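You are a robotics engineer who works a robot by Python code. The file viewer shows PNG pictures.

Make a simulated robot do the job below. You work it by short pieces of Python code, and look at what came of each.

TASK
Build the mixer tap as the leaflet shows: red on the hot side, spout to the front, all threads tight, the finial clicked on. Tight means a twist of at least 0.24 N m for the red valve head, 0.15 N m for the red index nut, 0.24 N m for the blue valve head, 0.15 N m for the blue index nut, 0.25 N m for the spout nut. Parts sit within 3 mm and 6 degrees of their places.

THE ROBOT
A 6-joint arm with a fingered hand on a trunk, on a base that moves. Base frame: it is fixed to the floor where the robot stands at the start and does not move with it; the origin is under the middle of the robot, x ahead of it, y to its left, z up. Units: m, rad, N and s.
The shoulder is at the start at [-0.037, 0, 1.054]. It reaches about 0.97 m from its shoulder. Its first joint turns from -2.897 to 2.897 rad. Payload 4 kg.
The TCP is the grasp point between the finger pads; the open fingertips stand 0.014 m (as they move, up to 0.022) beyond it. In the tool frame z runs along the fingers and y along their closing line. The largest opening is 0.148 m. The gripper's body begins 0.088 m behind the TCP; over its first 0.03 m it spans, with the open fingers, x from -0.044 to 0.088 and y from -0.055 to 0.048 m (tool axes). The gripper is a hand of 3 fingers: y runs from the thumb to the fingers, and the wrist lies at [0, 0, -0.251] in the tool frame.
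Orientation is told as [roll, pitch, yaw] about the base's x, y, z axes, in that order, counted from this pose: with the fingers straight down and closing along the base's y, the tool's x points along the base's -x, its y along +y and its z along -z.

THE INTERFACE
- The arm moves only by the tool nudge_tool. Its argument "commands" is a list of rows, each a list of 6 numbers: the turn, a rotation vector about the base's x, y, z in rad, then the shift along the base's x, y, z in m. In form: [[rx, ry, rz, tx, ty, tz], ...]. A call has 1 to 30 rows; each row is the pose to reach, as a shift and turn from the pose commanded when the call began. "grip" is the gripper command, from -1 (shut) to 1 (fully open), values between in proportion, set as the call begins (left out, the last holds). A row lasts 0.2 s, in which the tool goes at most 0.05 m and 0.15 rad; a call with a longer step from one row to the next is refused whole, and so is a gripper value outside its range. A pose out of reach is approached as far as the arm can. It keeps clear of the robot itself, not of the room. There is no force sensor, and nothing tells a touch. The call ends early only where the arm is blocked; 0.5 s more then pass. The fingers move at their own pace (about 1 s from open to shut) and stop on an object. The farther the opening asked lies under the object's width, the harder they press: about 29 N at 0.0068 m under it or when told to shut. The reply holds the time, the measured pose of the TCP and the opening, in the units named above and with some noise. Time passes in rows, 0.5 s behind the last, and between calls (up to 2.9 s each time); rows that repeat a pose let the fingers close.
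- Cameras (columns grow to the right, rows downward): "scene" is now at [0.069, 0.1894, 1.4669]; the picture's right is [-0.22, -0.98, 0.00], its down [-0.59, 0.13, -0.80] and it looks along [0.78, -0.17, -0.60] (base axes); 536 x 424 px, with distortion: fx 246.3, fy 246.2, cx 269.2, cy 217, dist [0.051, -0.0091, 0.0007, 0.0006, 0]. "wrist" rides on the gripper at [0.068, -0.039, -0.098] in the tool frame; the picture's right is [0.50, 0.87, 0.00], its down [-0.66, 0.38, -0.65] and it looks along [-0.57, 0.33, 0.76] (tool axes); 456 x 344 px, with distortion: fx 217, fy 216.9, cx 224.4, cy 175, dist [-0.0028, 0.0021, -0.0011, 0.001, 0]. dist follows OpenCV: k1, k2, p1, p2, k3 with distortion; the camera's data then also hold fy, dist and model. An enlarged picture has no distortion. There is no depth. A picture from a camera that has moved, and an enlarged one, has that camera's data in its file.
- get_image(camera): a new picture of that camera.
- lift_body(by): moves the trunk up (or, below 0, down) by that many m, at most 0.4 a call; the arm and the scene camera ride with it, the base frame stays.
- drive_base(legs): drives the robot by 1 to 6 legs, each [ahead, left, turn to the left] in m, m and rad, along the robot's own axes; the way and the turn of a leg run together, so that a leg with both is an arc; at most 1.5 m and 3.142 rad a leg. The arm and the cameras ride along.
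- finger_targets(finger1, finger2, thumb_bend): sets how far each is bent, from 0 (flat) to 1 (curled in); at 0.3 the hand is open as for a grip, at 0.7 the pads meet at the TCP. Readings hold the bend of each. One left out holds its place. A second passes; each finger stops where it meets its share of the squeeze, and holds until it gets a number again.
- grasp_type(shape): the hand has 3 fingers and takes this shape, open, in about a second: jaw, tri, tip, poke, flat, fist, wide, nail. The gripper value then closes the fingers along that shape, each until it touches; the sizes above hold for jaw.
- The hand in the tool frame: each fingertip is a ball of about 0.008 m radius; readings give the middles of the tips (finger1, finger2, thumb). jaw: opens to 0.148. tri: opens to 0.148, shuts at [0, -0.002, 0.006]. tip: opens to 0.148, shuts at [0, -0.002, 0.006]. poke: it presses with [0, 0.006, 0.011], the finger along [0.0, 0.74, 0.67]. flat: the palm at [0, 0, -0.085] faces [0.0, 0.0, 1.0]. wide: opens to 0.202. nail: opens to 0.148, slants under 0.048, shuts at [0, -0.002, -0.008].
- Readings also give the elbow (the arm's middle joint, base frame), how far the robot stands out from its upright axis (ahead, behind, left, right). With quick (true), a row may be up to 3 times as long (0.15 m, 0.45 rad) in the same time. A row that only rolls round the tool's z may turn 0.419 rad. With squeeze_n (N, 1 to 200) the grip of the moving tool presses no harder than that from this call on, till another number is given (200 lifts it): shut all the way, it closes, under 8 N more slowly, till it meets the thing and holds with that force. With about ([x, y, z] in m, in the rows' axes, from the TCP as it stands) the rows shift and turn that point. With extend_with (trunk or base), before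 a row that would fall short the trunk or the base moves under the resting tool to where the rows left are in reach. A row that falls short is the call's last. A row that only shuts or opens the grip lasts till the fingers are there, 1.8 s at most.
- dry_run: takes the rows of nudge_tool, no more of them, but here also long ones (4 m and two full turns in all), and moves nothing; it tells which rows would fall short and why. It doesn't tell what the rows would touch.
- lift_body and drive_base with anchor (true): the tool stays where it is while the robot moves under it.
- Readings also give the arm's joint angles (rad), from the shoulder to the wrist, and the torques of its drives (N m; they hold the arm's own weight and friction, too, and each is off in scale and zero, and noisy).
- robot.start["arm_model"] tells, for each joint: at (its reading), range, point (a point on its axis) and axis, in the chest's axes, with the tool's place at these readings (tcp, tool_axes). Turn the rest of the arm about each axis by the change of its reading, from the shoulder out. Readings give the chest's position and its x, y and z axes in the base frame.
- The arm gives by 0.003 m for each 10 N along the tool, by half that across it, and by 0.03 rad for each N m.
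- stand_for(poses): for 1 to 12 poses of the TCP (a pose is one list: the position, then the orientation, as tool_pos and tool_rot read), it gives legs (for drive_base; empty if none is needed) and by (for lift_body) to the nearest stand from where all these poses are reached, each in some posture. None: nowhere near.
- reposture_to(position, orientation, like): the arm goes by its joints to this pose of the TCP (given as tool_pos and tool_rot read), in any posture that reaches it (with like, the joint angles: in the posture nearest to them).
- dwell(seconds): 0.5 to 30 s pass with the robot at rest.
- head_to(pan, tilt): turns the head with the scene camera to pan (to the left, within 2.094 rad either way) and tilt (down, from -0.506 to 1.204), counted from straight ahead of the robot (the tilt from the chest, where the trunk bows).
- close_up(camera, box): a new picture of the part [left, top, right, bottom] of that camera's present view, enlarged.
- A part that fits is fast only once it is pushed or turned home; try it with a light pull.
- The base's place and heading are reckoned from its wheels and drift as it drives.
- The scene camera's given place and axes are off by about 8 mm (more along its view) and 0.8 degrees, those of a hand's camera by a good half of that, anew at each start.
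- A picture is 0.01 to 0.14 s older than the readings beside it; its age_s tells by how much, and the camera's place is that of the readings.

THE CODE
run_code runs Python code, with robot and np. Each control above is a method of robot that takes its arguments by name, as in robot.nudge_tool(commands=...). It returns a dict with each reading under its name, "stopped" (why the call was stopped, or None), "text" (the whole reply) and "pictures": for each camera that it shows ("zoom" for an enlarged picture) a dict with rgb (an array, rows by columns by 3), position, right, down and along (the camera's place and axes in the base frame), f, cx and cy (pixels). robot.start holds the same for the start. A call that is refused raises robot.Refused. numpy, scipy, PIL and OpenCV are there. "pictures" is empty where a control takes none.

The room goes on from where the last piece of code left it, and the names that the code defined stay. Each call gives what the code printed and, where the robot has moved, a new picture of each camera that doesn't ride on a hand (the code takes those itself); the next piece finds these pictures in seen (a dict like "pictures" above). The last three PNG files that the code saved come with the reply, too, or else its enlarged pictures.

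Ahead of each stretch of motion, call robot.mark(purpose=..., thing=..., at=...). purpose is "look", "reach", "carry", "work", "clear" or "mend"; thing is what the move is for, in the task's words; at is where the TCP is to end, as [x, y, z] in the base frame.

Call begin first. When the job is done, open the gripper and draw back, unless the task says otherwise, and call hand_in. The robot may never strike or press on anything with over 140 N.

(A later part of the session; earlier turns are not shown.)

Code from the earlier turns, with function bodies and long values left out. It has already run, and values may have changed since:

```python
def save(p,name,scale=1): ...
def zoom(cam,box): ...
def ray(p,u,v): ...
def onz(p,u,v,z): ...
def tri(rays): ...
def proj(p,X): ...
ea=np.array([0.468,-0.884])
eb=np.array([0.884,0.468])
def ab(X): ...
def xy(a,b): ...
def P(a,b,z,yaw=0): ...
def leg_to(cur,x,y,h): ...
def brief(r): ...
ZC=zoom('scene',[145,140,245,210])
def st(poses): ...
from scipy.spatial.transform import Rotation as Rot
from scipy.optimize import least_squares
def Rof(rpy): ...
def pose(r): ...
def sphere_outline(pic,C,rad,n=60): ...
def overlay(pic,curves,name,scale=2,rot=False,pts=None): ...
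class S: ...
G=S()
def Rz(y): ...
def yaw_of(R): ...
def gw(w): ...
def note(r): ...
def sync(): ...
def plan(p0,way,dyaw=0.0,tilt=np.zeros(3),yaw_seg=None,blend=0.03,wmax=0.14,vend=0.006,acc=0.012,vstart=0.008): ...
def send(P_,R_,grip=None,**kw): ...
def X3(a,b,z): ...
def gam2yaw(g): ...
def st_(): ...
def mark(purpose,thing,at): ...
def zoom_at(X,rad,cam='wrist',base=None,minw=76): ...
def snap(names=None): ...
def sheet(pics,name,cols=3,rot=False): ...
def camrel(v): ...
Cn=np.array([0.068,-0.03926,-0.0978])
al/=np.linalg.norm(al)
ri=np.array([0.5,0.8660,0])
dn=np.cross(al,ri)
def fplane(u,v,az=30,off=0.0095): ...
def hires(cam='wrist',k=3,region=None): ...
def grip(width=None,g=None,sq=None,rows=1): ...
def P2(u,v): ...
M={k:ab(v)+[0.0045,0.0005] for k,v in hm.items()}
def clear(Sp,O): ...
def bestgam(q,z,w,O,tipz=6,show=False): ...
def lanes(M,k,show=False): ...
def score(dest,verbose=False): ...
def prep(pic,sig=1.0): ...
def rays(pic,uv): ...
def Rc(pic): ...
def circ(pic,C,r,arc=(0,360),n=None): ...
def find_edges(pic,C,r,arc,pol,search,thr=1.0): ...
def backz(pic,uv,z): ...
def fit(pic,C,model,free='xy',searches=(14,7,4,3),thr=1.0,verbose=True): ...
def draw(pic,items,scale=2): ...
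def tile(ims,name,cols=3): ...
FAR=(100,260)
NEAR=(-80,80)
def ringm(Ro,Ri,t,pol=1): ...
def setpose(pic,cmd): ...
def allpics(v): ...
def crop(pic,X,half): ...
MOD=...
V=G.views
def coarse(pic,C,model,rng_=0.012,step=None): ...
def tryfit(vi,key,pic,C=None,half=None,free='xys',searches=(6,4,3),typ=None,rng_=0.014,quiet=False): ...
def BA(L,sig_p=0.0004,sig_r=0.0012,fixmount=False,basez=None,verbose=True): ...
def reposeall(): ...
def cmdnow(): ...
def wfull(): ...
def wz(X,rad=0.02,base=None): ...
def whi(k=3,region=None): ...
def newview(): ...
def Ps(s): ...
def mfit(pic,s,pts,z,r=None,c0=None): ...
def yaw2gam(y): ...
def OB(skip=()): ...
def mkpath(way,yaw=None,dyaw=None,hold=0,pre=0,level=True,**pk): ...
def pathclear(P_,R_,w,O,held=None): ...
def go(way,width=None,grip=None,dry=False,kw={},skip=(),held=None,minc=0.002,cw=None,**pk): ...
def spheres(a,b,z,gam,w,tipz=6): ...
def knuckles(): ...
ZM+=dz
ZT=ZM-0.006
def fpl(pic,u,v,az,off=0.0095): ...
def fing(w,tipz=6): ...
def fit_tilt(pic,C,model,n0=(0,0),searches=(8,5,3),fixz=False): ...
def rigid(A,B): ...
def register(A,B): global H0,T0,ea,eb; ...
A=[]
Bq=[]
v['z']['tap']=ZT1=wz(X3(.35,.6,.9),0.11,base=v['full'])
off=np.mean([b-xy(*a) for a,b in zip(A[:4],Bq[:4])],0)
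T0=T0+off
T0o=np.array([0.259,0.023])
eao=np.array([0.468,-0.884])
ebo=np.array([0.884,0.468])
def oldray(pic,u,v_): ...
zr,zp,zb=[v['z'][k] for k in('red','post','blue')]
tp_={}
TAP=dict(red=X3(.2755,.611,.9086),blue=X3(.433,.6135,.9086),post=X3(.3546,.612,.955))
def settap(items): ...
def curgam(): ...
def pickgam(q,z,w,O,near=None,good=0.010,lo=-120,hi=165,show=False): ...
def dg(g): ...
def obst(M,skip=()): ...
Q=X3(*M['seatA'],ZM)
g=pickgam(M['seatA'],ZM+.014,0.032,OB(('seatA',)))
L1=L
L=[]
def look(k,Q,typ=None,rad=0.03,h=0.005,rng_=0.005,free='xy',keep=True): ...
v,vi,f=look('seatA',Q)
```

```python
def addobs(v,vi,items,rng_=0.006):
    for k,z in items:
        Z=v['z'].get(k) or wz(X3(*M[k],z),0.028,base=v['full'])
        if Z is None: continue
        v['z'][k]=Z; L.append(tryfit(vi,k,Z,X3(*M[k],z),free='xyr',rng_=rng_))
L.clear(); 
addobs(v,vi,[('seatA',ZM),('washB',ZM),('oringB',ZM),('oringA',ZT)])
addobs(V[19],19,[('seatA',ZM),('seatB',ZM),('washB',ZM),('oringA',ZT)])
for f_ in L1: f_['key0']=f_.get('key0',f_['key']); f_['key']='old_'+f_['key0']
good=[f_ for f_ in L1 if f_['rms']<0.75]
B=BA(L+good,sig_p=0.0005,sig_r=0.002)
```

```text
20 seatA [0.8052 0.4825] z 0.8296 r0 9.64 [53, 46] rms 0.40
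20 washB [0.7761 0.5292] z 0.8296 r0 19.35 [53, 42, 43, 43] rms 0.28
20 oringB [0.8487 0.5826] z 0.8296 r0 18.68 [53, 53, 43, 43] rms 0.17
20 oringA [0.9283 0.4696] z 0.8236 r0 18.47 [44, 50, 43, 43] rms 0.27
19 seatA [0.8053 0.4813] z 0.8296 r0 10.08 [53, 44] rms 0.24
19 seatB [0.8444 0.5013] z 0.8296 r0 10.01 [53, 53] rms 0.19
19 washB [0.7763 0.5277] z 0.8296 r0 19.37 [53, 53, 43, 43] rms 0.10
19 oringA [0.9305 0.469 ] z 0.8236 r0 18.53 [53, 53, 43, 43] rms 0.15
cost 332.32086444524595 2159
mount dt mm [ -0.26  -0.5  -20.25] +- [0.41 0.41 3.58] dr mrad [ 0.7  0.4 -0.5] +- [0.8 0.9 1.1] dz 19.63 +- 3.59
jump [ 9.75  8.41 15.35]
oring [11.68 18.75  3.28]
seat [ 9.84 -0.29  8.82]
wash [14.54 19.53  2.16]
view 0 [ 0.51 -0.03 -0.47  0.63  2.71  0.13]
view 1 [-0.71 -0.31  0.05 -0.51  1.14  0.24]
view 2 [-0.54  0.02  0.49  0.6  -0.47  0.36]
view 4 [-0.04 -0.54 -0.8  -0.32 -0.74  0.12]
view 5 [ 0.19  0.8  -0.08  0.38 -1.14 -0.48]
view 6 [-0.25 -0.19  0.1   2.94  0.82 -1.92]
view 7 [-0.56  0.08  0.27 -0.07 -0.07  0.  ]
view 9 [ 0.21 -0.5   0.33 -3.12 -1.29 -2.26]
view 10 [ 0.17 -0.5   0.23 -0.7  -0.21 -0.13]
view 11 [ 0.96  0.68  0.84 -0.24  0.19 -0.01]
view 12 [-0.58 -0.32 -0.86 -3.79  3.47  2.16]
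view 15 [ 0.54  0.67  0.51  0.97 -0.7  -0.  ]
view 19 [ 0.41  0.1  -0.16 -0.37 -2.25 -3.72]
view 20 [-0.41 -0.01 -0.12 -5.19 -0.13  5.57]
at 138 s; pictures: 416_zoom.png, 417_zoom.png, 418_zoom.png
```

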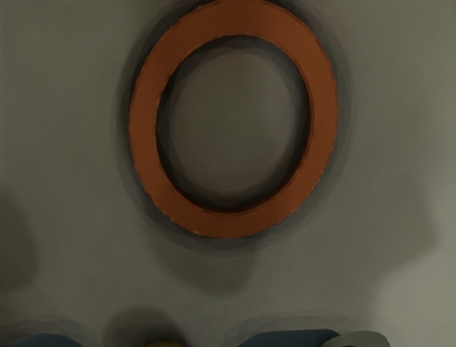

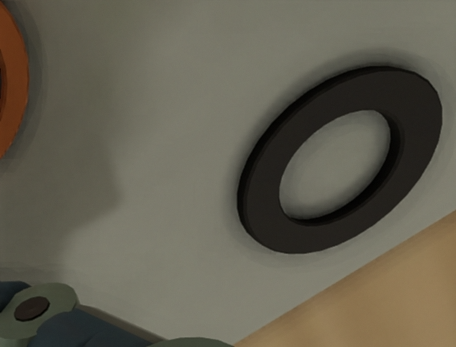

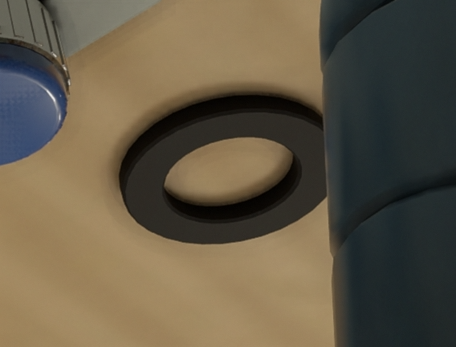

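```python
import inspect
def BA(L,sig_p=0.0005,sig_r=0.003,sig_mt=(.002,.002,1e-6),sig_mr=.004,verbose=True):
    keys=sorted({f['key'] for f in L}); typs=sorted({f['typ'] for f in L}); vis=sorted({f['vi'] for f in L})
    X0={k:np.mean([f['C'][:2] for f in L if f['key']==k],0) for k in keys}
    rs={t:sorted({m[0] for m in MOD[t]}) for t in typs}; hs={t:sorted({m[1] for m in MOD[t]}-{0}) for t in typs}
    ix={}; n=7
    for k in keys: ix[k]=n; n+=2
    for t in typs: ix[t]=n; n+=len(rs[t])+len(hs[t])
    for v in vis: ix[v]=n; n+=6
    RY=[[rays(f['pic'],e[::2]) if len(e) else None for e in f['E']] for f in L]
    def res(x):
        out=[]; mR=Rot.from_rotvec(x[3:6]).as_matrix()@G.mR; mt=G.mt+x[:3]
        for f,ry in zip(L,RY):
            cp,cR=f['pic']['cmd']; i=ix[f['vi']]; cp=cp+x[i:i+3]; cR=Rot.from_rotvec(x[i+3:i+6]).as_matrix()@cR
            o=cp+cR@mt; A=cR@mR; c=X0[f['key']]+x[ix[f['key']]:ix[f['key']]+2]; t=f['typ']
            for m,q in zip(MOD[t],ry):
                if q is None: continue
                r=m[0]+x[ix[t]+rs[t].index(m[0])]; z=f['C'][2]+(0 if t.startswith('tap') else x[6])+m[1]+(x[ix[t]+len(rs[t])+hs[t].index(m[1])] if m[1] else 0)
                d=q@A.T; Pq=o+d*((z-o[2])/d[:,2])[:,None]
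                out.append((np.linalg.norm(Pq[:,:2]-c,axis=1)-r)/(np.linalg.norm(f['C']-o)/f['pic']['f'])/1.5)
        pr=[x[:3]/np.array(sig_mt),x[3:6]/sig_mr,[x[6]/.01]]+[x[ix[t]:ix[t]+len(rs[t])+len(hs[t])]/.003 for t in typs]+[np.r_[x[ix[v]:ix[v]+3]/sig_p,x[ix[v]+3:ix[v]+6]/sig_r] for v in vis]
        return np.concatenate(out+pr)
    sol=least_squares(res,np.zeros(n),x_scale=1e-3); x=sol.x; sd=np.sqrt(np.diag(np.linalg.inv(sol.jac.T@sol.jac)))
    shp={t:(dict(zip(rs[t],np.array(rs[t])+x[ix[t]:ix[t]+len(rs[t])])),dict(zip(hs[t],np.array(hs[t])+x[ix[t]+len(rs[t]):ix[t]+len(rs[t])+len(hs[t])]))) for t in typs}
    if verbose:
        print('cost %.1f'%sol.cost,len(sol.fun),'mount dt mm',(x[:3]*1e3).round(2),'+-',(sd[:3]*1e3).round(2),'dr mrad',(x[3:6]*1e3).round(1),'+-',(sd[3:6]*1e3).round(1),'dz',round(x[6]*1e3,2),'+-',round(sd[6]*1e3,2))
        for t in typs: print(t,((np.r_[rs[t],hs[t]]+x[ix[t]:ix[t]+len(rs[t])+len(hs[t])])*1e3).round(2),'+-',(sd[ix[t]:ix[t]+len(rs[t])+len(hs[t])]*1e3).round(2))
        if verbose>1:
            for v in vis: print('view',v,(x[ix[v]:ix[v]+6]*1e3).round(1),(Rot.from_matrix(pose(G.views[v]['r'])[1]@G.views[v]['cmd'][1].T).as_rotvec()*1e3).round(1))
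    return dict(x=x,pos={k:X0[k]+x[ix[k]:ix[k]+2] for k in keys},shp=shp)
B=BA(L+good,verbose=2)
```

```text
cost 112.3 2159 mount dt mm [-0.33 -0.4  -0.  ] +- [0.44 0.44 0.  ] dr mrad [ 1.1  0.9 -0.9] +- [1.2 1.3 1.4] dz -0.78 +- 0.32
jump [ 9.76  8.36 15.28] +- [0.09 0.4  0.44]
oring [11.67 18.76  3.27] +- [0.04 0.04 0.07]
seat [ 9.84 -0.24  8.85] +- [0.04 0.24 0.24]
wash [14.54 19.54  2.19] +- [0.05 0.05 0.17]
view 0 [ 0.2 -0.  -0.2  0.6  1.5  0.2] [0. 0. 0.]
view 1 [-0.5 -0.2 -0.1 -1.4  2.5  0.3] [-1.3 -1.8 -0. ]
view 2 [-0.4  0.   0.1  0.5 -0.1  0.5] [ 1.4 -2.7 -0. ]
view 4 [ 0.  -0.4 -0.5 -1.2 -0.8 -0.2] [ 0.5 -0.9 -0. ]
view 5 [ 0.2  0.6  0.2  0.2 -0.9 -1.1] [ 1.4 -2.7 -0. ]
view 6 [-0.1 -0.2  0.1  2.2  1.  -1. ] [ 1.2  0.8 -3.6]
view 7 [-0.5  0.1  0.2  0.   0.2  0. ] [ 1.2  0.8 -3.6]
view 9 [ 0.1 -0.4  0.2 -2.6 -2.  -2. ] [-4.8 -3.8 -2. ]
view 10 [ 0.2 -0.3  0.1 -0.9 -0.5 -0. ] [-4.8 -3.8 -2. ]
view 11 [ 0.8  0.4  0.7  0.1 -0.3 -0. ] [-0.6 -1.3  1.6]
view 12 [-0.6 -0.1 -0.9 -3.5  3.4  1.9] [-1.1  4.3  1.2]
view 15 [ 0.5  0.5  0.4  1.3 -1.  -0. ] [ 0.  -0.  -2.2]
view 19 [ 0.2  0.1 -0.1 -0.8 -2.5 -3.5] [ 6.  -2.1 -0.5]
view 20 [-0.2 -0.  -0.2 -5.5 -0.   5.5] [ 7.8 -0.9 -2. ]
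at 138 s; pictures: none, as the robot has not moved
```

```python
x=B['x']; G.mt=G.mt+[x[0],x[1],x[6]]; G.mR=Rot.from_rotvec(x[3:6]).as_matrix()@G.mR; reposeall()
for f_ in L1: setpose(f_['pic'],f_['pic']['cmd'])
MOD['seat']=[[.00985,.00885,FAR,[-.3,.2,1]],[.00985,-0.0002,NEAR,[-.3,.2,1]]]
MOD['oring']=ringm(.01876,.01167,.00327); MOD['wash']=ringm(.01954,.01454,.0022,[-1,0.2,1])
MOD['jump']=[[.00976,.0153,(100,140),1],[.00976,.0153,(220,260),1],[.00976,.00836,NEAR,1]]
for k in('washB','oringB','oringA','seatB'): M[k]=ab(B['pos'][k])
f=tryfit(vi,'seatA',v['z']['seatA'],Q,free='xy',rng_=0.004); Q=f['C']
def down_to(X,cap=0.008,**k):
    p=G.cp; X=np.array(X); h=min(0.008,(p[2]-X[2])*0.6)
    return go([(X+[0,0,h],cap),(X,cap*0.7)],vend=0.003,vstart=0.005,blend=0.004,**k)
down_to(Q+[0,0,.0141],skip=('seatA',))
mark('carry','seat',TAP['blue']+[0,0,.013])
grip(g=-1,sq=10); st_()
Z=wz(G.cp-[0,0,.009],0.02); save(Z,'a.png',1.5)
```

```text
20 seatA [0.8048 0.4823] z 0.8296 r0 9.85 [53, 37] rms 0.42
rows 3 clear 9.0 mm ('spouthub', 2) 
t 139.9 ab [0.8042 0.4832] z 0.8446 err mm [0.5321 0.9485 0.9287] rot err [ 0.0078 -0.0009 -0.002 ] w 0.0161 bend [0.67, 0.66, 0.66] q [-0.201, 1.037, 0.0, 1.141, -0.03, 0.881, -1.614] tq [0.0, -23.25, 0.09, -6.06, 0.01, -0.02, -0.05]
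at 140 s; pictures: scene, a.png
```

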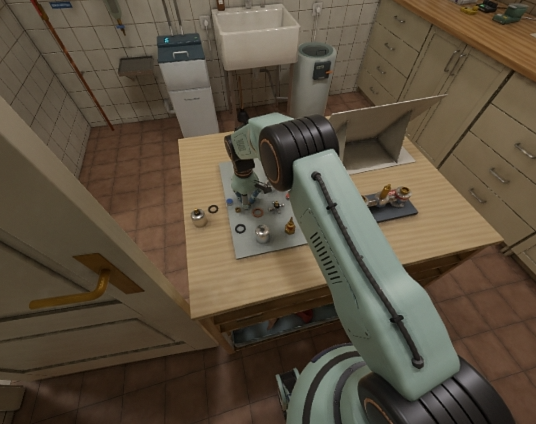

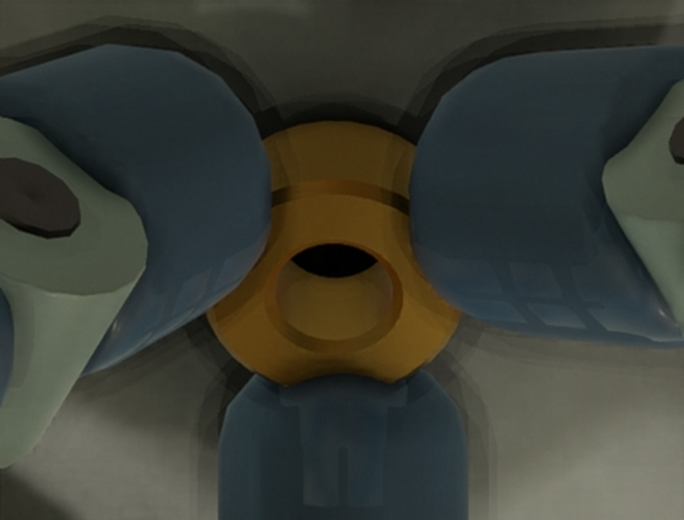

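```python
M.pop('seatA'); T=TAP['red']; mark('carry','seat',T+[0,0,.013]); p=G.cp.copy()
go([(np.r_[p[:2],0.985],0.03),(np.r_[T[:2],0.985],0.045),(T+[0,0,.014+.03],0.02)],dyaw=dg(125),yaw_seg=[1],blend=0.04,vstart=0.004,held=(.01,.014)); st_()
v,vi=newview(); v['z']['red']=Z=wz(T+[0,0,.004],0.035,base=v['full']); save(Z,'a.png',2); save(v['full'],'b.png',1.5)
```

```text
rows 20 clear 8.9 mm ('spouthub', 0) 
t 144.3 ab [0.2762 0.6126] z 0.9495 err mm [ 1.6924  0.1439 -3.1   ] rot err [ 0.0072 -0.0036 -0.0005] w 0.0163 bend [0.67, 0.67, 0.65] q [0.677, 0.881, 0.0, 1.161, 0.056, 1.033, -2.365] tq [1.12, -22.78, 0.19, -6.3, -0.05, -0.07, 0.04]
at 144 s; pictures: scene, a.png, b.png
```

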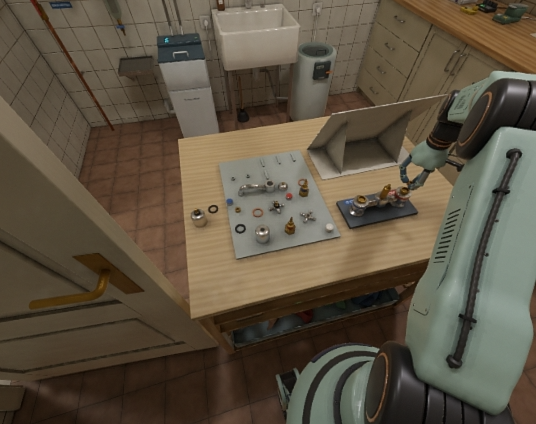

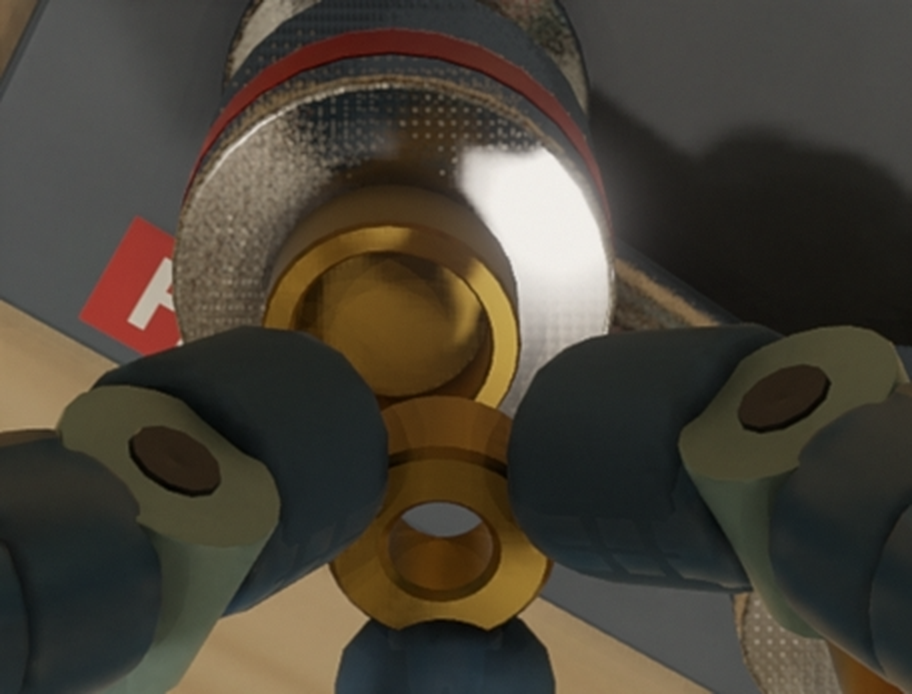

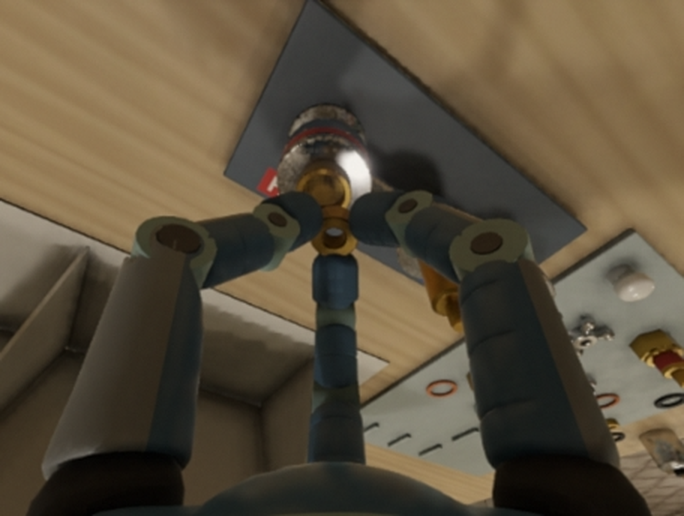

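```python
def campose_err():
    w=robot.get_image(camera='wrist')['pictures']['wrist']; Rt=Rc(w)@np.stack([ri,dn,al],1).T; pt=w['position']-Rt@Cn
    return ((pt-G.cp)*1e3).round(1),(Rot.from_matrix(Rt@G.cR.T).as_rotvec()*1e3).round(1)
print('camera-implied',campose_err())
ims=[]
for k,z in (('washA',ZM),('washB',ZM),('oringB',ZM)):
    Z=wz(X3(*M[k],z),0.028,base=v['full']); v['z'][k]=Z
    f=tryfit(vi,k,Z,X3(*M[k],z),free='xy',rng_=0.03); ims.append(draw(Z,[(f['C'],f['model']),(X3(*M[k],z),f['model'])],1))
    o=Z['position']; d1=f['C']-o; d2=X3(*M[k],z)-o; print(k,M[k],'rot needed',(np.cross(d1/np.linalg.norm(d1),d2/np.linalg.norm(d2))*1e3).round(1),'dir',(d2/np.linalg.norm(d2)).round(2))
tile(ims,'a.png')
```

```text
camera-implied (array([ 1.4, -1.1, -3.2]), array([ 5.8, -4.3,  0.4]))
21 washA [0.5788 0.4195] z 0.8296 r0 19.54 [3, 18, 19, 43] rms 0.61
washA [0.5706 0.4256] rot needed [ 9.8 -1.3  0.1] dir [-0.11 -0.87 -0.47]
21 washB [0.7906 0.5243] z 0.8296 r0 19.54 [14, 6, 30, 0] rms 0.37
washB [0.7754 0.5284] rot needed [9.1 2.2 0.1] dir [ 0.23 -0.9  -0.37]
21 oringB [0.8629 0.579 ] z 0.8296 r0 18.76 [12, 16, 42, 43] rms 0.47
oringB [0.848  0.5825] rot needed [7.4 2.1 1.7] dir [ 0.33 -0.88 -0.34]
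at 144 s; pictures: a.png
```

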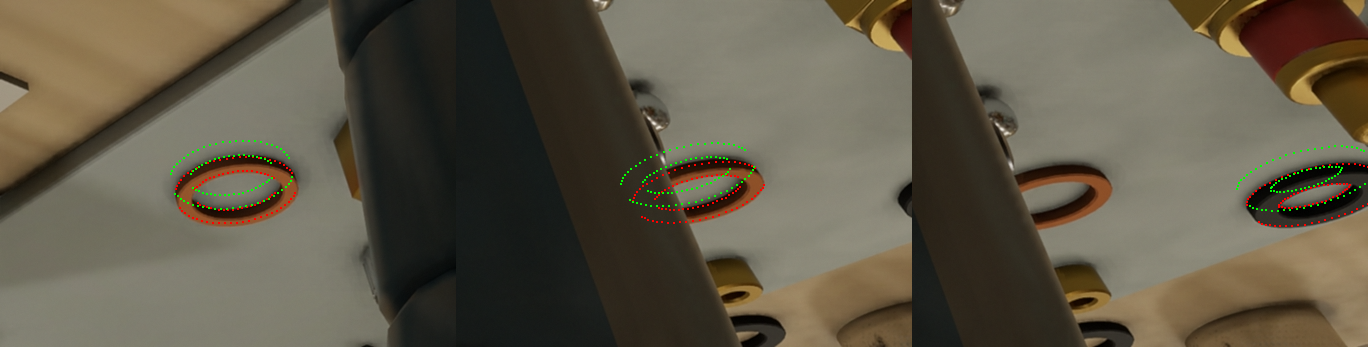

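```python
for r in G.log[-9:]: print(r['clock'],r['chest position'],r['chest axes'][2],r['chest axes'][1],r['robot x, y, heading'],r['trunk travel left (down, up)'],r['tool_pos'],r['tool_rot'])
print(G.cp)
AM=robot.start['arm_model']
def FK(r):
    q=np.array(r['joint angles']); T=np.eye(4)
    for i in range(7):
        ax=np.array(AM['axis'][i])
        if np.linalg.norm(ax)<.5: continue
        Rm=Rot.from_rotvec(ax/np.linalg.norm(ax)*(q[i]-AM['at'][i])).as_matrix(); pt=np.array(AM['point'][i]); Ti=np.eye(4); Ti[:3,:3]=Rm; Ti[:3,3]=pt-Rm@pt; T=T@Ti
    C=np.array(r['chest axes']).T
    return np.array(r['chest position'])+C@(T[:3,:3]@np.array(AM['tcp'])+T[:3,3]),C@T[:3,:3]@np.array(AM['tool_axes']).T
for v_ in G.views:
    p,R=FK(v_['r']); cp,cR=v_['cmd']; pr,Rr=pose(v_['r'])
    print(round(v_['r']['joint angles'][0],2),'FK-cmd',((p-cp)*1e3).round(1),(Rot.from_matrix(R@cR.T).as_rotvec()*1e3).round(1),'read-cmd',((pr-cp)*1e3).round(1),(Rot.from_matrix(Rr@cR.T).as_rotvec()*1e3).round(1))
```

```text
97.7 [0.4897, -0.7632, 1.1611] [0.0782, 0.0411, 0.9961] [-0.4657, 0.8849, 0.0] [0.5266, -0.744, 0.485] [-0.306, 0.011] [0.8119, -0.6578, 1.2008] [-0.005, 0.005, 0.315]
99.6 [0.4897, -0.7632, 1.1611] [0.0782, 0.0411, 0.9961] [-0.4657, 0.8849, 0.0] [0.5266, -0.744, 0.485] [-0.306, 0.011] [0.8119, -0.6578, 1.2008] [-0.005, 0.005, 0.315]
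131.2 [1.7078, 0.0501, 1.1613] [-0.0766, -0.0439, 0.9961] [0.4943, -0.8693, -0.0003] [1.6686, 0.0293, -2.625] [-0.306, 0.011] [1.3883, -0.0645, 1.2] [-0.003, 0.005, -2.793]
132.8 [1.6109, -0.0205, 1.161] [-0.0777, -0.043, 0.9961] [0.4833, -0.8755, -0.0001] [1.5743, -0.039, -2.633] [-0.306, 0.011] [1.2907, -0.1317, 1.2006] [-0.005, 0.004, -2.807]
133.7 [1.6111, -0.0203, 1.1609] [-0.0774, -0.0427, 0.9961] [0.4833, -0.8755, 0.0] [1.574, -0.0392, -2.633] [-0.306, 0.011] [1.291, -0.1315, 1.2007] [-0.005, 0.004, -2.807]
137.6 [1.6112, -0.0203, 1.1609] [-0.0773, -0.0427, 0.9961] [0.4833, -0.8755, 0.0] [1.574, -0.0392, -2.633] [-0.306, 0.011] [1.0948, -0.4528, 0.86] [-0.005, 0.006, -2.376]
138.6 [1.6112, -0.0204, 1.1609] [-0.0773, -0.0427, 0.9961] [0.4833, -0.8755, 0.0] [1.574, -0.0392, -2.633] [-0.306, 0.011] [1.0955, -0.451, 0.8447] [-0.005, 0.006, -2.376]
139.9 [1.6112, -0.0203, 1.1609] [-0.0774, -0.0427, 0.9961] [0.4833, -0.8755, 0.0] [1.574, -0.0392, -2.633] [-0.306, 0.011] [1.0955, -0.4508, 0.8446] [-0.005, 0.006, -2.376]
144.3 [1.6111, -0.0202, 1.1609] [-0.0774, -0.0426, 0.9961] [0.4833, -0.8755, 0.0001] [1.574, -0.0392, -2.633] [-0.306, 0.011] [0.9528, 0.0738, 0.9495] [-0.004, 0.007, -2.549]
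[0.9511 0.0737 0.9526]
0.9 FK-cmd [-0.2 -0.2 -0.4] [-0.7  1.4 -1.7] read-cmd [0. 0. 0.] [0. 0. 0.]
-0.43 FK-cmd [-0.6  0.2 -2.1] [-2.3 -1.1 -0.9] read-cmd [-0.6  0.9 -0.6] [-1.3 -1.8 -0. ]
-0.43 FK-cmd [-0.3  0.6 -1.6] [-0.3 -0.9 -1. ] read-cmd [-1.   0.8 -0.8] [ 1.4 -2.7 -0. ]
-0.43 FK-cmd [-0.3  0.5 -1.6] [-0.2 -0.8 -1. ] read-cmd [-1.3  0.3 -0.9] [ 1.4 -2.7 -0. ]
0.26 FK-cmd [-0.1 -0.2 -1.4] [-0.8 -0.6 -1. ] read-cmd [0.4 1.5 0.5] [ 0.5 -0.9 -0. ]
0.26 FK-cmd [-0.1  0.9 -1.5] [ 0.5 -0.1 -1.7] read-cmd [0.7 1.6 0.9] [ 1.4 -2.7 -0. ]
0.07 FK-cmd [-0.9  0.3 -0.7] [1.1 0.2 0.2] read-cmd [-2.   0.4  0. ] [ 1.2  0.8 -3.6]
0.07 FK-cmd [-1.4  0.4 -0. ] [ 0.9  1.  -1. ] read-cmd [-0.1 -0.1  1.9] [ 1.2  0.8 -3.6]
0.27 FK-cmd [-0.5 -0.2  0.9] [ 1.2 -0.2 -1.5] read-cmd [-0.8 -0.1  1.8] [ 1.2  0.8 -3.6]
-0.06 FK-cmd [-0.5 -0.3  0.6] [-4.2 -3.2 -4. ] read-cmd [-0.2  1.4  0.3] [-4.8 -3.8 -2. ]
-0.15 FK-cmd [ 0.   0.5 -0.2] [-3.7 -3.  -4.8] read-cmd [-0.4  1.  -0.3] [-4.8 -3.8 -2. ]
-0.39 FK-cmd [0.5 1.  0.5] [-1.3 -1.   1.6] read-cmd [0.6 2.  0.1] [-0.6 -1.3  1.6]
0.0 FK-cmd [-0.2  0.2 -0.6] [-0.8  3.9  1.5] read-cmd [-0.7  0.9 -0.1] [-1.1  4.3  1.2]
-0.33 FK-cmd [-2.   0.2 -0.3] [-1.9  5.6  3.5] read-cmd [-2.5  0.9  0.6] [-1.1  4.3  1.2]
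0.1 FK-cmd [-1.   0.4 -1.1] [-3.3  1.3  4.3] read-cmd [-0.8  0.3  1.4] [-2.5  1.6  3.8]
-0.08 FK-cmd [0.3 0.8 0.5] [ 0.5 -1.5 -2.1] read-cmd [0.4 1.  0.9] [ 0.  -0.  -2.2]
-0.24 FK-cmd [-1.9  1.1  0.3] [-4.9  2.2 -4.5] read-cmd [-1.8  0.6  2.1] [-4.   3.2 -2.8]
0.2 FK-cmd [ 1.4 -0.7 -0.8] [-0.2 -0.1 -1.1] read-cmd [0. 0. 0.] [0. 0. 0.]
0.2 FK-cmd [ 0.6 -0.1 -1.9] [-1.7 -2.3  0.2] read-cmd [0. 0. 0.] [0. 0. 0.]
0.2 FK-cmd [ 0.6 -0.1 -1.3] [ 4.3 -4.4 -0.3] read-cmd [0.  0.  0.6] [ 6.  -2.1 -0.5]
-0.2 FK-cmd [ 0.6  1.3 -0.6] [ 7.6  0.1 -1.1] read-cmd [0.6 0.1 0.4] [ 7.8 -0.9 -2. ]
0.68 FK-cmd [ 1.   0.4 -3.5] [ 6.8 -3.1  1.6] read-cmd [ 1.7  0.1 -3.1] [ 7.2 -3.6 -0.5]
at 144 s; pictures: none, as the robot has not moved
```

```python
def meanpose(ps,ws):
    ws=np.array(ws,float)/sum(ws); p=sum(w*q[0] for w,q in zip(ws,ps)); R=Rot.from_matrix([q[1] for q in ps]).mean(weights=ws).as_matrix(); return p,R
dd=np.array([pose(v_['r'])[0]-FK(v_['r'])[0] for v_ in G.views]); print('read-FK',(dd.mean(0)*1e3).round(2),(dd.std(0)*1e3).round(2))
G.fkb=np.array([0,0,dd[:,2].mean()])
def fk2(r): p,R=FK(r); return p+G.fkb,R
def implied(w): Rt=Rc(w)@np.stack([ri,dn,al],1).T; return w['position']-Rt@Cn+[0,0,0.0007],Rt
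for v_ in G.views:
    v_['cmd0']=v_.get('cmd0',v_['cmd']); v_['cmd']=meanpose([pose(v_['r']),fk2(v_['r'])],[1,1])
G.est=None
def cmdnow():
    if G.est is None or G.est[0] is not G.last:
        w=robot.get_image(camera='wrist')['pictures']['wrist']
        G.est=(G.last,meanpose([pose(G.last),fk2(G.last),implied(w)],[1,1,0.8]))
    return G.est[1]
G.views[-1]['cmd']=cmdnow()
def reposeall():
    for v_ in G.views:
        for pic in allpics(v_):
            if pic is not None: setpose(pic,v_['cmd'])
    for f_ in L+L1: setpose(f_['pic'],G.views[f_['vi']]['cmd'])
reposeall()
B=BA(L+good,sig_p=0.0005,sig_r=0.001,verbose=2)
```

```text
read-FK [-0.13  0.3   1.03] [0.65 0.66 0.81]
cost 147.4 2159 mount dt mm [ 0.77 -0.88 -0.  ] +- [0.4  0.41 0.  ] dr mrad [-3.3 -2.7 -0.9] +- [0.7 0.8 0.9] dz 1.04 +- 0.28
jump [ 9.76  8.23 15.2 ] +- [0.09 0.36 0.4 ]
oring [11.65 18.78  3.23] +- [0.04 0.04 0.07]
seat [ 9.85 -0.37  8.74] +- [0.04 0.23 0.23]
wash [14.6  19.55  2.36] +- [0.04 0.05 0.16]
view 0 [-0.1 -0.2 -0.6 -1.3  1.3  0. ] [ 0.3 -0.7  0.9]
view 1 [-0.4  0.1  0.1  0.1  0.1  0.1] [ 0.5 -0.3  0.4]
view 2 [ 0.1  0.4  1.   0.2 -0.3  0.1] [ 0.8 -0.9  0.5]
view 4 [-0.1 -0.2 -0.8 -0.8  0.   0. ] [ 0.6 -0.1  0.5]
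view 5 [ 0.1  0.6 -0.3 -0.8  0.  -0. ] [ 0.4 -1.3  0.9]
view 6 [ 0.6 -0.2  0.5  0.3 -1.2  0.1] [ 0.1  0.3 -1.9]
view 7 [-0.4  0.1 -0.2 -0.   0.  -0. ] [ 0.2 -0.1 -1.3]
view 9 [ 0.  -0.3 -0.3 -0.5  0.2 -0.3] [-0.3 -0.3  1. ]
view 10 [-0.1 -0.2  0.6 -0.2 -0.1 -0.1] [-0.5 -0.4  1.4]
view 11 [ 0.2  0.   0.4 -0.  -0.   0. ] [ 0.3 -0.2  0. ]
view 12 [ 0.1 -0.4 -0.5 -0.7  0.4  0.1] [-0.2  0.2 -0.1]
view 15 [-0.1  0.1 -0.1  0.  -0.  -0. ] [-0.2  0.7 -0. ]
view 19 [ 0.1  0.2 -0.1 -1.3 -0.1 -3.4] [ 0.9  1.1 -0.1]
view 20 [-0.1 -0.2  0.5 -3.7 -0.2  3.3] [ 0.1 -0.5 -0.5]
at 144 s; pictures: none, as the robot has not moved
```

```python
for th in (0.004,0.005,0.006,0.007):
    for f_ in L:
        if f_['key']=='oringA': f_['C'][2]=ZM-th
    print(th,end=' '); 
    import io,contextlib
    with contextlib.redirect_stdout(io.StringIO()) as s: B=BA(L+good,sig_p=0.0005,sig_r=0.001,verbose=2)
    t=s.getvalue().split('\n'); print(t[0]); print('   ',t[-3],t[-2])
```

```text
0.004 cost 225.0 2159 mount dt mm [ 0.88 -1.12 -0.  ] +- [0.4  0.41 0.  ] dr mrad [-4.3 -3.6 -0.9] +- [0.7 0.8 0.9] dz 1.09 +- 0.28
    view 19 [ 0.3  0.4 -0.3 -1.9 -0.6 -5. ] [ 0.9  1.1 -0.1] view 20 [-0.3 -0.3  1.1 -5.8 -0.1  5.1] [ 0.1 -0.5 -0.5]
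0.005 cost 181.7 2159 mount dt mm [ 0.82 -1.   -0.  ] +- [0.4  0.41 0.  ] dr mrad [-3.8 -3.2 -0.9] +- [0.7 0.8 0.9] dz 1.07 +- 0.28
    view 19 [ 0.2  0.3 -0.2 -1.6 -0.3 -4.2] [ 0.9  1.1 -0.1] view 20 [-0.2 -0.2  0.8 -4.7 -0.1  4.2] [ 0.1 -0.5 -0.5]
0.006 cost 147.4 2159 mount dt mm [ 0.77 -0.88 -0.  ] +- [0.4  0.41 0.  ] dr mrad [-3.3 -2.7 -0.9] +- [0.7 0.8 0.9] dz 1.04 +- 0.28
    view 19 [ 0.1  0.2 -0.1 -1.3 -0.1 -3.4] [ 0.9  1.1 -0.1] view 20 [-0.1 -0.2  0.5 -3.7 -0.2  3.3] [ 0.1 -0.5 -0.5]
0.007 cost 122.0 2159 mount dt mm [ 0.72 -0.76 -0.  ] +- [0.4  0.41 0.  ] dr mrad [-2.8 -2.3 -1. ] +- [0.7 0.8 0.9] dz 1.01 +- 0.28
    view 19 [-0.   0.1  0.  -1.1  0.1 -2.6] [ 0.9  1.1 -0.1] view 20 [ 0.  -0.1  0.3 -2.6 -0.2  2.5] [ 0.1 -0.5 -0.5]
at 144 s; pictures: none, as the robot has not moved
```

```python
L=[f_ for f_ in L if f_['key']!='oringA']; ZT=ZM-0.007
B=BA(L+good,sig_p=0.0005,sig_r=0.001,verbose=1)
x=B['x']; G.mt=G.mt+[x[0],x[1],x[6]]; G.mR=Rot.from_rotvec(x[3:6]).as_matrix()@G.mR; reposeall(); print(G.mt)
for k in('washB','oringB','seatB'): M[k]=ab(B['pos'][k])
v=G.views[-1]; Z=wz(T+[0,0,.002],0.026); v['z']['red']=Z
T1,r1,e=mfit(Z,1,[(0,0)],0.9) if False else (None,None,None)
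c0=mfit(setpose(zoom_at(T+[0,0,.004],0.035,base=v['full']),cmdnow()),2,[(265,320),(300,257),(392,224),(480,252),(519,335),(510,385)],T[2]); print(c0)
fn=fit(Z,c0[0],[[.0137,0,(-60,100),0]],'xyr',searches=(5,3)); fi=fit(Z,c0[0],[[.0107,0,(-70,100),0]],'xyr',searches=(5,3))
fb=fit(Z,c0[0],[[.0137,-.0086,(-50,50),0]],'xy',searches=(8,5,3))
P_,R_=cmdnow(); Z2=wz(P_-[0,0,.009],0.02)
MOD['seatH']=[[.00985,.00885,(110,140),[-.3,.2,1]],[.00985,.00885,(220,250),[-.3,.2,1]],[.0048,.0093,(0,360),0]]
fs=fit(Z2,P_-[0,0,.0141],MOD['seatH'],'xyr',searches=(8,5,3)); print('seat in hand',R_.T@(fs['C']-P_)*1e3)
tile([draw(Z,[(q['C'],q['model']) for q in(fn,fi,fb)],1.5),draw(Z2,[(fs['C'],fs['model'])],1.5)],'a.png')
```

```text
cost 92.6 1970 mount dt mm [ 0.56 -0.49 -0.  ] +- [0.41 0.41 0.  ] dr mrad [-1.7 -1.1 -1. ] +- [0.7 0.9 1. ] dz 0.95 +- 0.29
jump [ 9.76  8.2  15.16] +- [0.09 0.36 0.4 ]
oring [11.66 18.76  3.28] +- [0.05 0.05 0.07]
seat [ 9.82 -0.68  8.45] +- [0.04 0.24 0.24]
wash [14.52 19.53  2.13] +- [0.04 0.05 0.17]
[ 0.0666 -0.039  -0.1008]
(array([0.9444, 0.0751, 0.9086]), np.float64(0.013555305479965758), np.float64(0.0002861867297329068))
C [0.9443 0.0757 0.9086] r [np.float64(12.99)] n [28] rms 0.57
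C [0.9443 0.0747 0.9086] r [np.float64(11.24)] n [28] rms 0.7
C [0.945  0.0734 0.9086] r [13.7] n [24] rms 0.61
C [0.9518 0.0738 0.9358] r [np.float64(10.08), np.float64(10.42), np.float64(4.3)] n [8, 0, 63] rms 0.66
seat in hand [-0.4421 -0.5312 14.0993]
at 144 s; pictures: a.png
```

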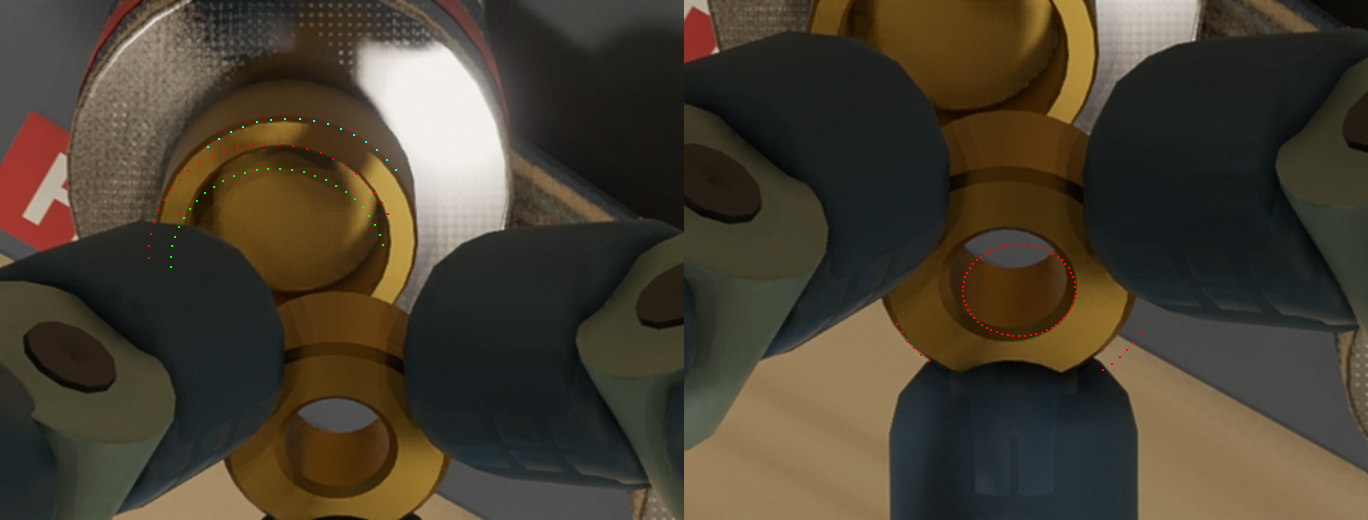

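```python
def snapfit(pic,s,pts,z,arc,r=None,c0=None,pol=0,sr=2.5):
    C,r0,e=mfit(pic,s,pts,z,r=r,c0=c0)
    f=fit(pic,C,[[r0,0,arc,pol]],'xy' if r else 'xyr',searches=(sr,sr),verbose=False)
    print('manual',C,round(r0*1e3,2),'snap',f['C'],round(f['model'][0][0]*1e3,2),f['n'],round(f['rms'],2)); return f
fn=snapfit(Z,1.5,[(158,215),(190,155),(287,120),(370,150),(412,215),(415,255),(392,300)],T[2],(-80,130))
fi=snapfit(Z,1.5,[(185,215),(215,168),(287,145),(355,172),(388,230),(380,275),(362,293)],T[2],(-80,130))
fb=snapfit(Z,1.5,[(290,80),(200,117),(380,122)],T[2]-.0086,(-50,50),r=fn['model'][0][0],c0=fn['C'])
fo=snapfit(Z,1.5,[(70,170),(72,120),(110,45),(505,150),(488,80),(505,215)],T[2]-.0086,(50,110),c0=fn['C'])
zt=P_[2]-.0141+.0093
fs=snapfit(Z2,1.5,[(950-684,280),(1075-684,283),(1007-684,229),(1010-684,342)],zt,(0,360))
fs2=snapfit(Z2,1.5,[(883-684,290),(1135-684,300),(915-684,352),(1105-684,352)],zt-.0006,(100,135))
fs3=snapfit(Z2,1.5,[(1010-684,110),(950-684,123),(1075-684,128)],P_[2]-.0141,(-30,30),r=.00985,c0=fs['C'])
for q in(fs,fs3): print('in hand',R_.T@(q['C']-P_)*1e3)
tile([draw(Z,[(q['C'],q['model']) for q in(fn,fi,fb,fo)],1.5),draw(Z2,[(q['C'],q['model']) for q in(fs,fs2,fs3)],1.5)],'a.png')
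# height of the neck from the two views
print(tri([ray(V[19]['z']['red'],52,161),(Z['position'],(fn['C']-Z['position'])/np.linalg.norm(fn['C']-Z['position']))]))
```

```text
manual [0.9465 0.0772 0.9086] 13.27 snap [0.9462 0.0769 0.9086] 13.4 [49] 0.54
manual [0.9465 0.0775 0.9086] 10.45 snap [0.9465 0.0771 0.9086] 10.72 [54] 0.59
manual [0.9466 0.0772 0.9   ] 13.4 snap [0.9468 0.0773 0.9   ] 13.4 [31] 0.54
manual [0.9476 0.0791 0.9   ] 23.39 snap [0.9467 0.079  0.9   ] 22.97 [19] 0.4
manual [0.9515 0.0744 0.9451] 5.03 snap [0.9513 0.0746 0.9451] 5.19 [101] 0.32
manual [0.9511 0.074  0.9445] 9.72 snap [0.9515 0.0747 0.9445] 10.04 [11] 0.11
manual [0.9512 0.0747 0.9358] 9.85 snap [0.9513 0.0747 0.9358] 9.85 [20] 0.14
in hand [-0.4528 -1.5024  4.8024]
in hand [-0.4097 -1.5867 14.1032]
(array([0.9463, 0.0764, 0.9051]), [np.float64(0.0013509479173650367), np.float64(0.0013509479173651124)])
at 144 s; pictures: a.png
```

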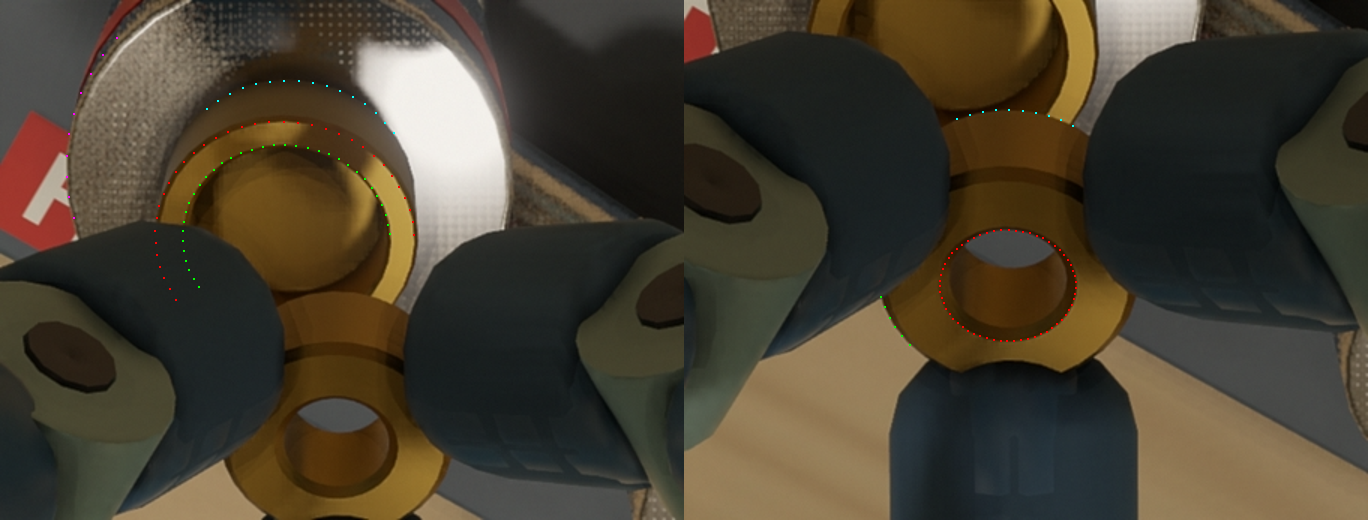

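```python
def hz(X,rad=0.03): return zoom_at(X,rad,cam='scene',minw=50)
Hh=hz(T+[0,0,.02],0.04); print(Hh['f'])
Sx=fs3['C']; 
draw(Hh,[(Sx,[[.00985,0,(0,360),0],[.00985,.009,(0,360),0]]),(fn['C'],[[.0134,0,(0,360),0]])],2).save('a.png')
```

```text
2617.5
at 144 s; pictures: a.png
```

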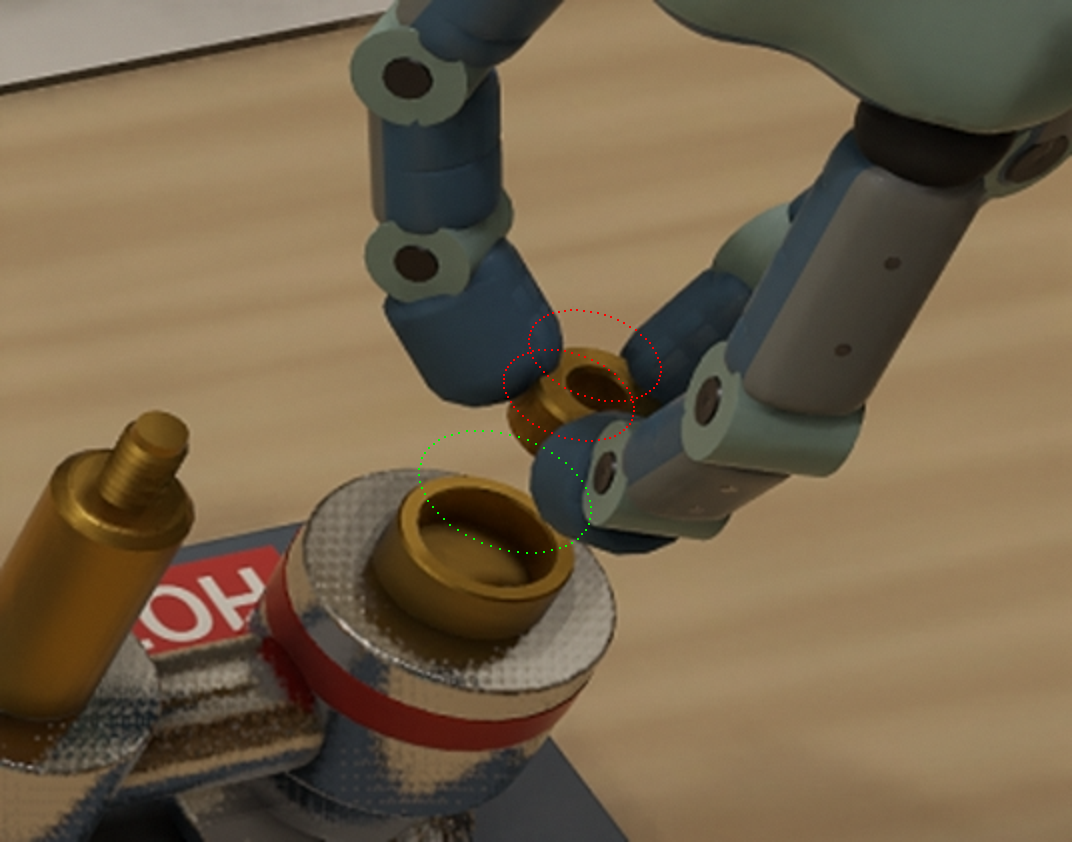

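```python
def rayto(pic,X): d=np.array(X)-pic['position']; return pic['position'],d/np.linalg.norm(d)
hs_=snapfit(Hh,2,[(566,381),(585,366),(620,380),(633,398),(600,408)],fs['C'][2],(-60,200),r=.0052,sr=3)
hn=snapfit(Hh,2,[(398,518),(430,481),(470,476),(574,560),(555,590),(510,600),(440,580)],0.905,(-90,200),sr=3)
def headfix(pic,Xobs,Xtrue):
    a=rayto(pic,Xobs)[1]; b=rayto(pic,Xtrue)[1]; return Rot.from_rotvec(np.cross(a,b)).as_matrix()
HF=headfix(Hh,hs_['C'],fs['C']); print(Rot.from_matrix(HF).as_rotvec())
def hray(pic,X): o,d=rayto(pic,X); return o,HF@d
X,e=tri([hray(Hh,hn['C']),rayto(Z,(fn['C']+fi['C'])/2)]); print(X,e)
draw(Hh,[(hs_['C'],hs_['model']),(hn['C'],hn['model'])],1.5).save('a.png')
```

```text
manual [0.9589 0.0746 0.9451] 5.2 snap [0.9588 0.075  0.9451] 5.2 [68] 0.55
manual [0.9539 0.075  0.905 ] 13.64 snap [0.9535 0.0752 0.905 ] 13.39 [57] 0.36
[-0.0003  0.005   0.0029]
[0.9451 0.075  0.9042] [np.float64(2.8021452242289983e-06), np.float64(2.8021452241855404e-06)]
at 144 s; pictures: a.png
```

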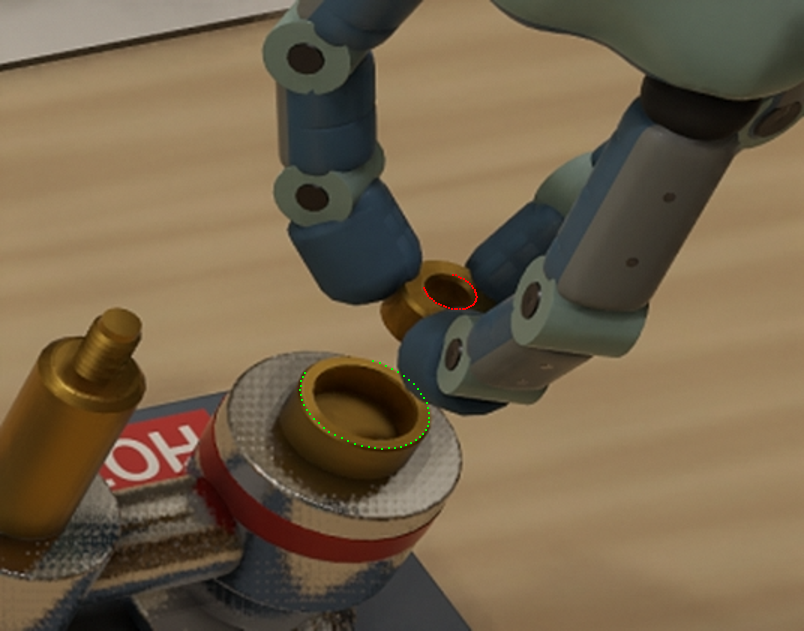

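```python
TAP['red']=X.copy(); ZN=X[2]
Hb=hz(TAP['blue'],0.04); Hp=hz(TAP['post']-[0,0,.02],0.05)
G.cR=Rot.from_rotvec([.005,-.0025,0]).as_matrix()@G.cR
def inhand(X):
    P_,R_=cmdnow(); return R_.T@(np.array(X)-P_)
def world(h):
    P_,R_=cmdnow(); return P_+R_@np.array(h)
hseat=inhand(fs3['C'])
def bring(h,target,cap=0.008,lat_first=True,**k):
    d=np.array(target)-world(h); k.setdefault('minc',-1)
    print('move by',(d*1e3).round(2))
    if lat_first and d[2]<-0.008: return go([(G.cp+d+[0,0,min(0.008,-d[2]*.5)],cap),(G.cp+d,cap*0.6)],vend=0.003,vstart=0.005,blend=0.004,**k)
    return go([(G.cp+d,cap*0.6)],vend=0.002,vstart=0.003,**k)
bring(hseat,X+[0,0,.004]); st_()
print('seat - neck',((world(hseat)-X)*1e3).round(2))
P_,R_=cmdnow(); Z=wz(P_-[0,0,.014],0.024); Hh=hz(X+[0,0,.005],0.03)
def hpic(pic):
    o=dict(pic)
    for k in('right','down','along'): o[k]=HF@pic[k]
    return o
NECK=[[.01375,0,(0,360),0],[.01375,-.0088,(-60,60),0]]
tile([draw(Z,[(X,NECK),(world(hseat),[[.00985,0,(-40,40),0],[.0052,.0093,(0,360),0]])],1.5),draw(hpic(Hh),[(X,NECK),(world(hseat),[[.0052,.0093,(0,360),0]])],1.25)],'a.png')
tile([draw(hpic(Hb),[(TAP['blue'],NECK)],1.25),draw(hpic(Hp),[],1.25)],'b.png')
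```

```text
move by [ -6.15   0.27 -27.61]
rows 5 clear -0.6 mm ('tapred', 4) 
t 145.8 ab [0.2743 0.6064] z 0.9253 err mm [ 1.543  -1.4223  0.3061] rot err [-0.0025  0.0055 -0.0005] w 0.0159 bend [0.67, 0.66, 0.65] q [0.675, 0.93, 0.0, 1.138, 0.07, 1.002, -2.372] tq [1.82, -22.61, -0.07, -6.9, -0.01, 0.13, -0.02]
seat - neck [-0.59 -1.9   6.98]
at 146 s; pictures: scene, a.png, b.png
```

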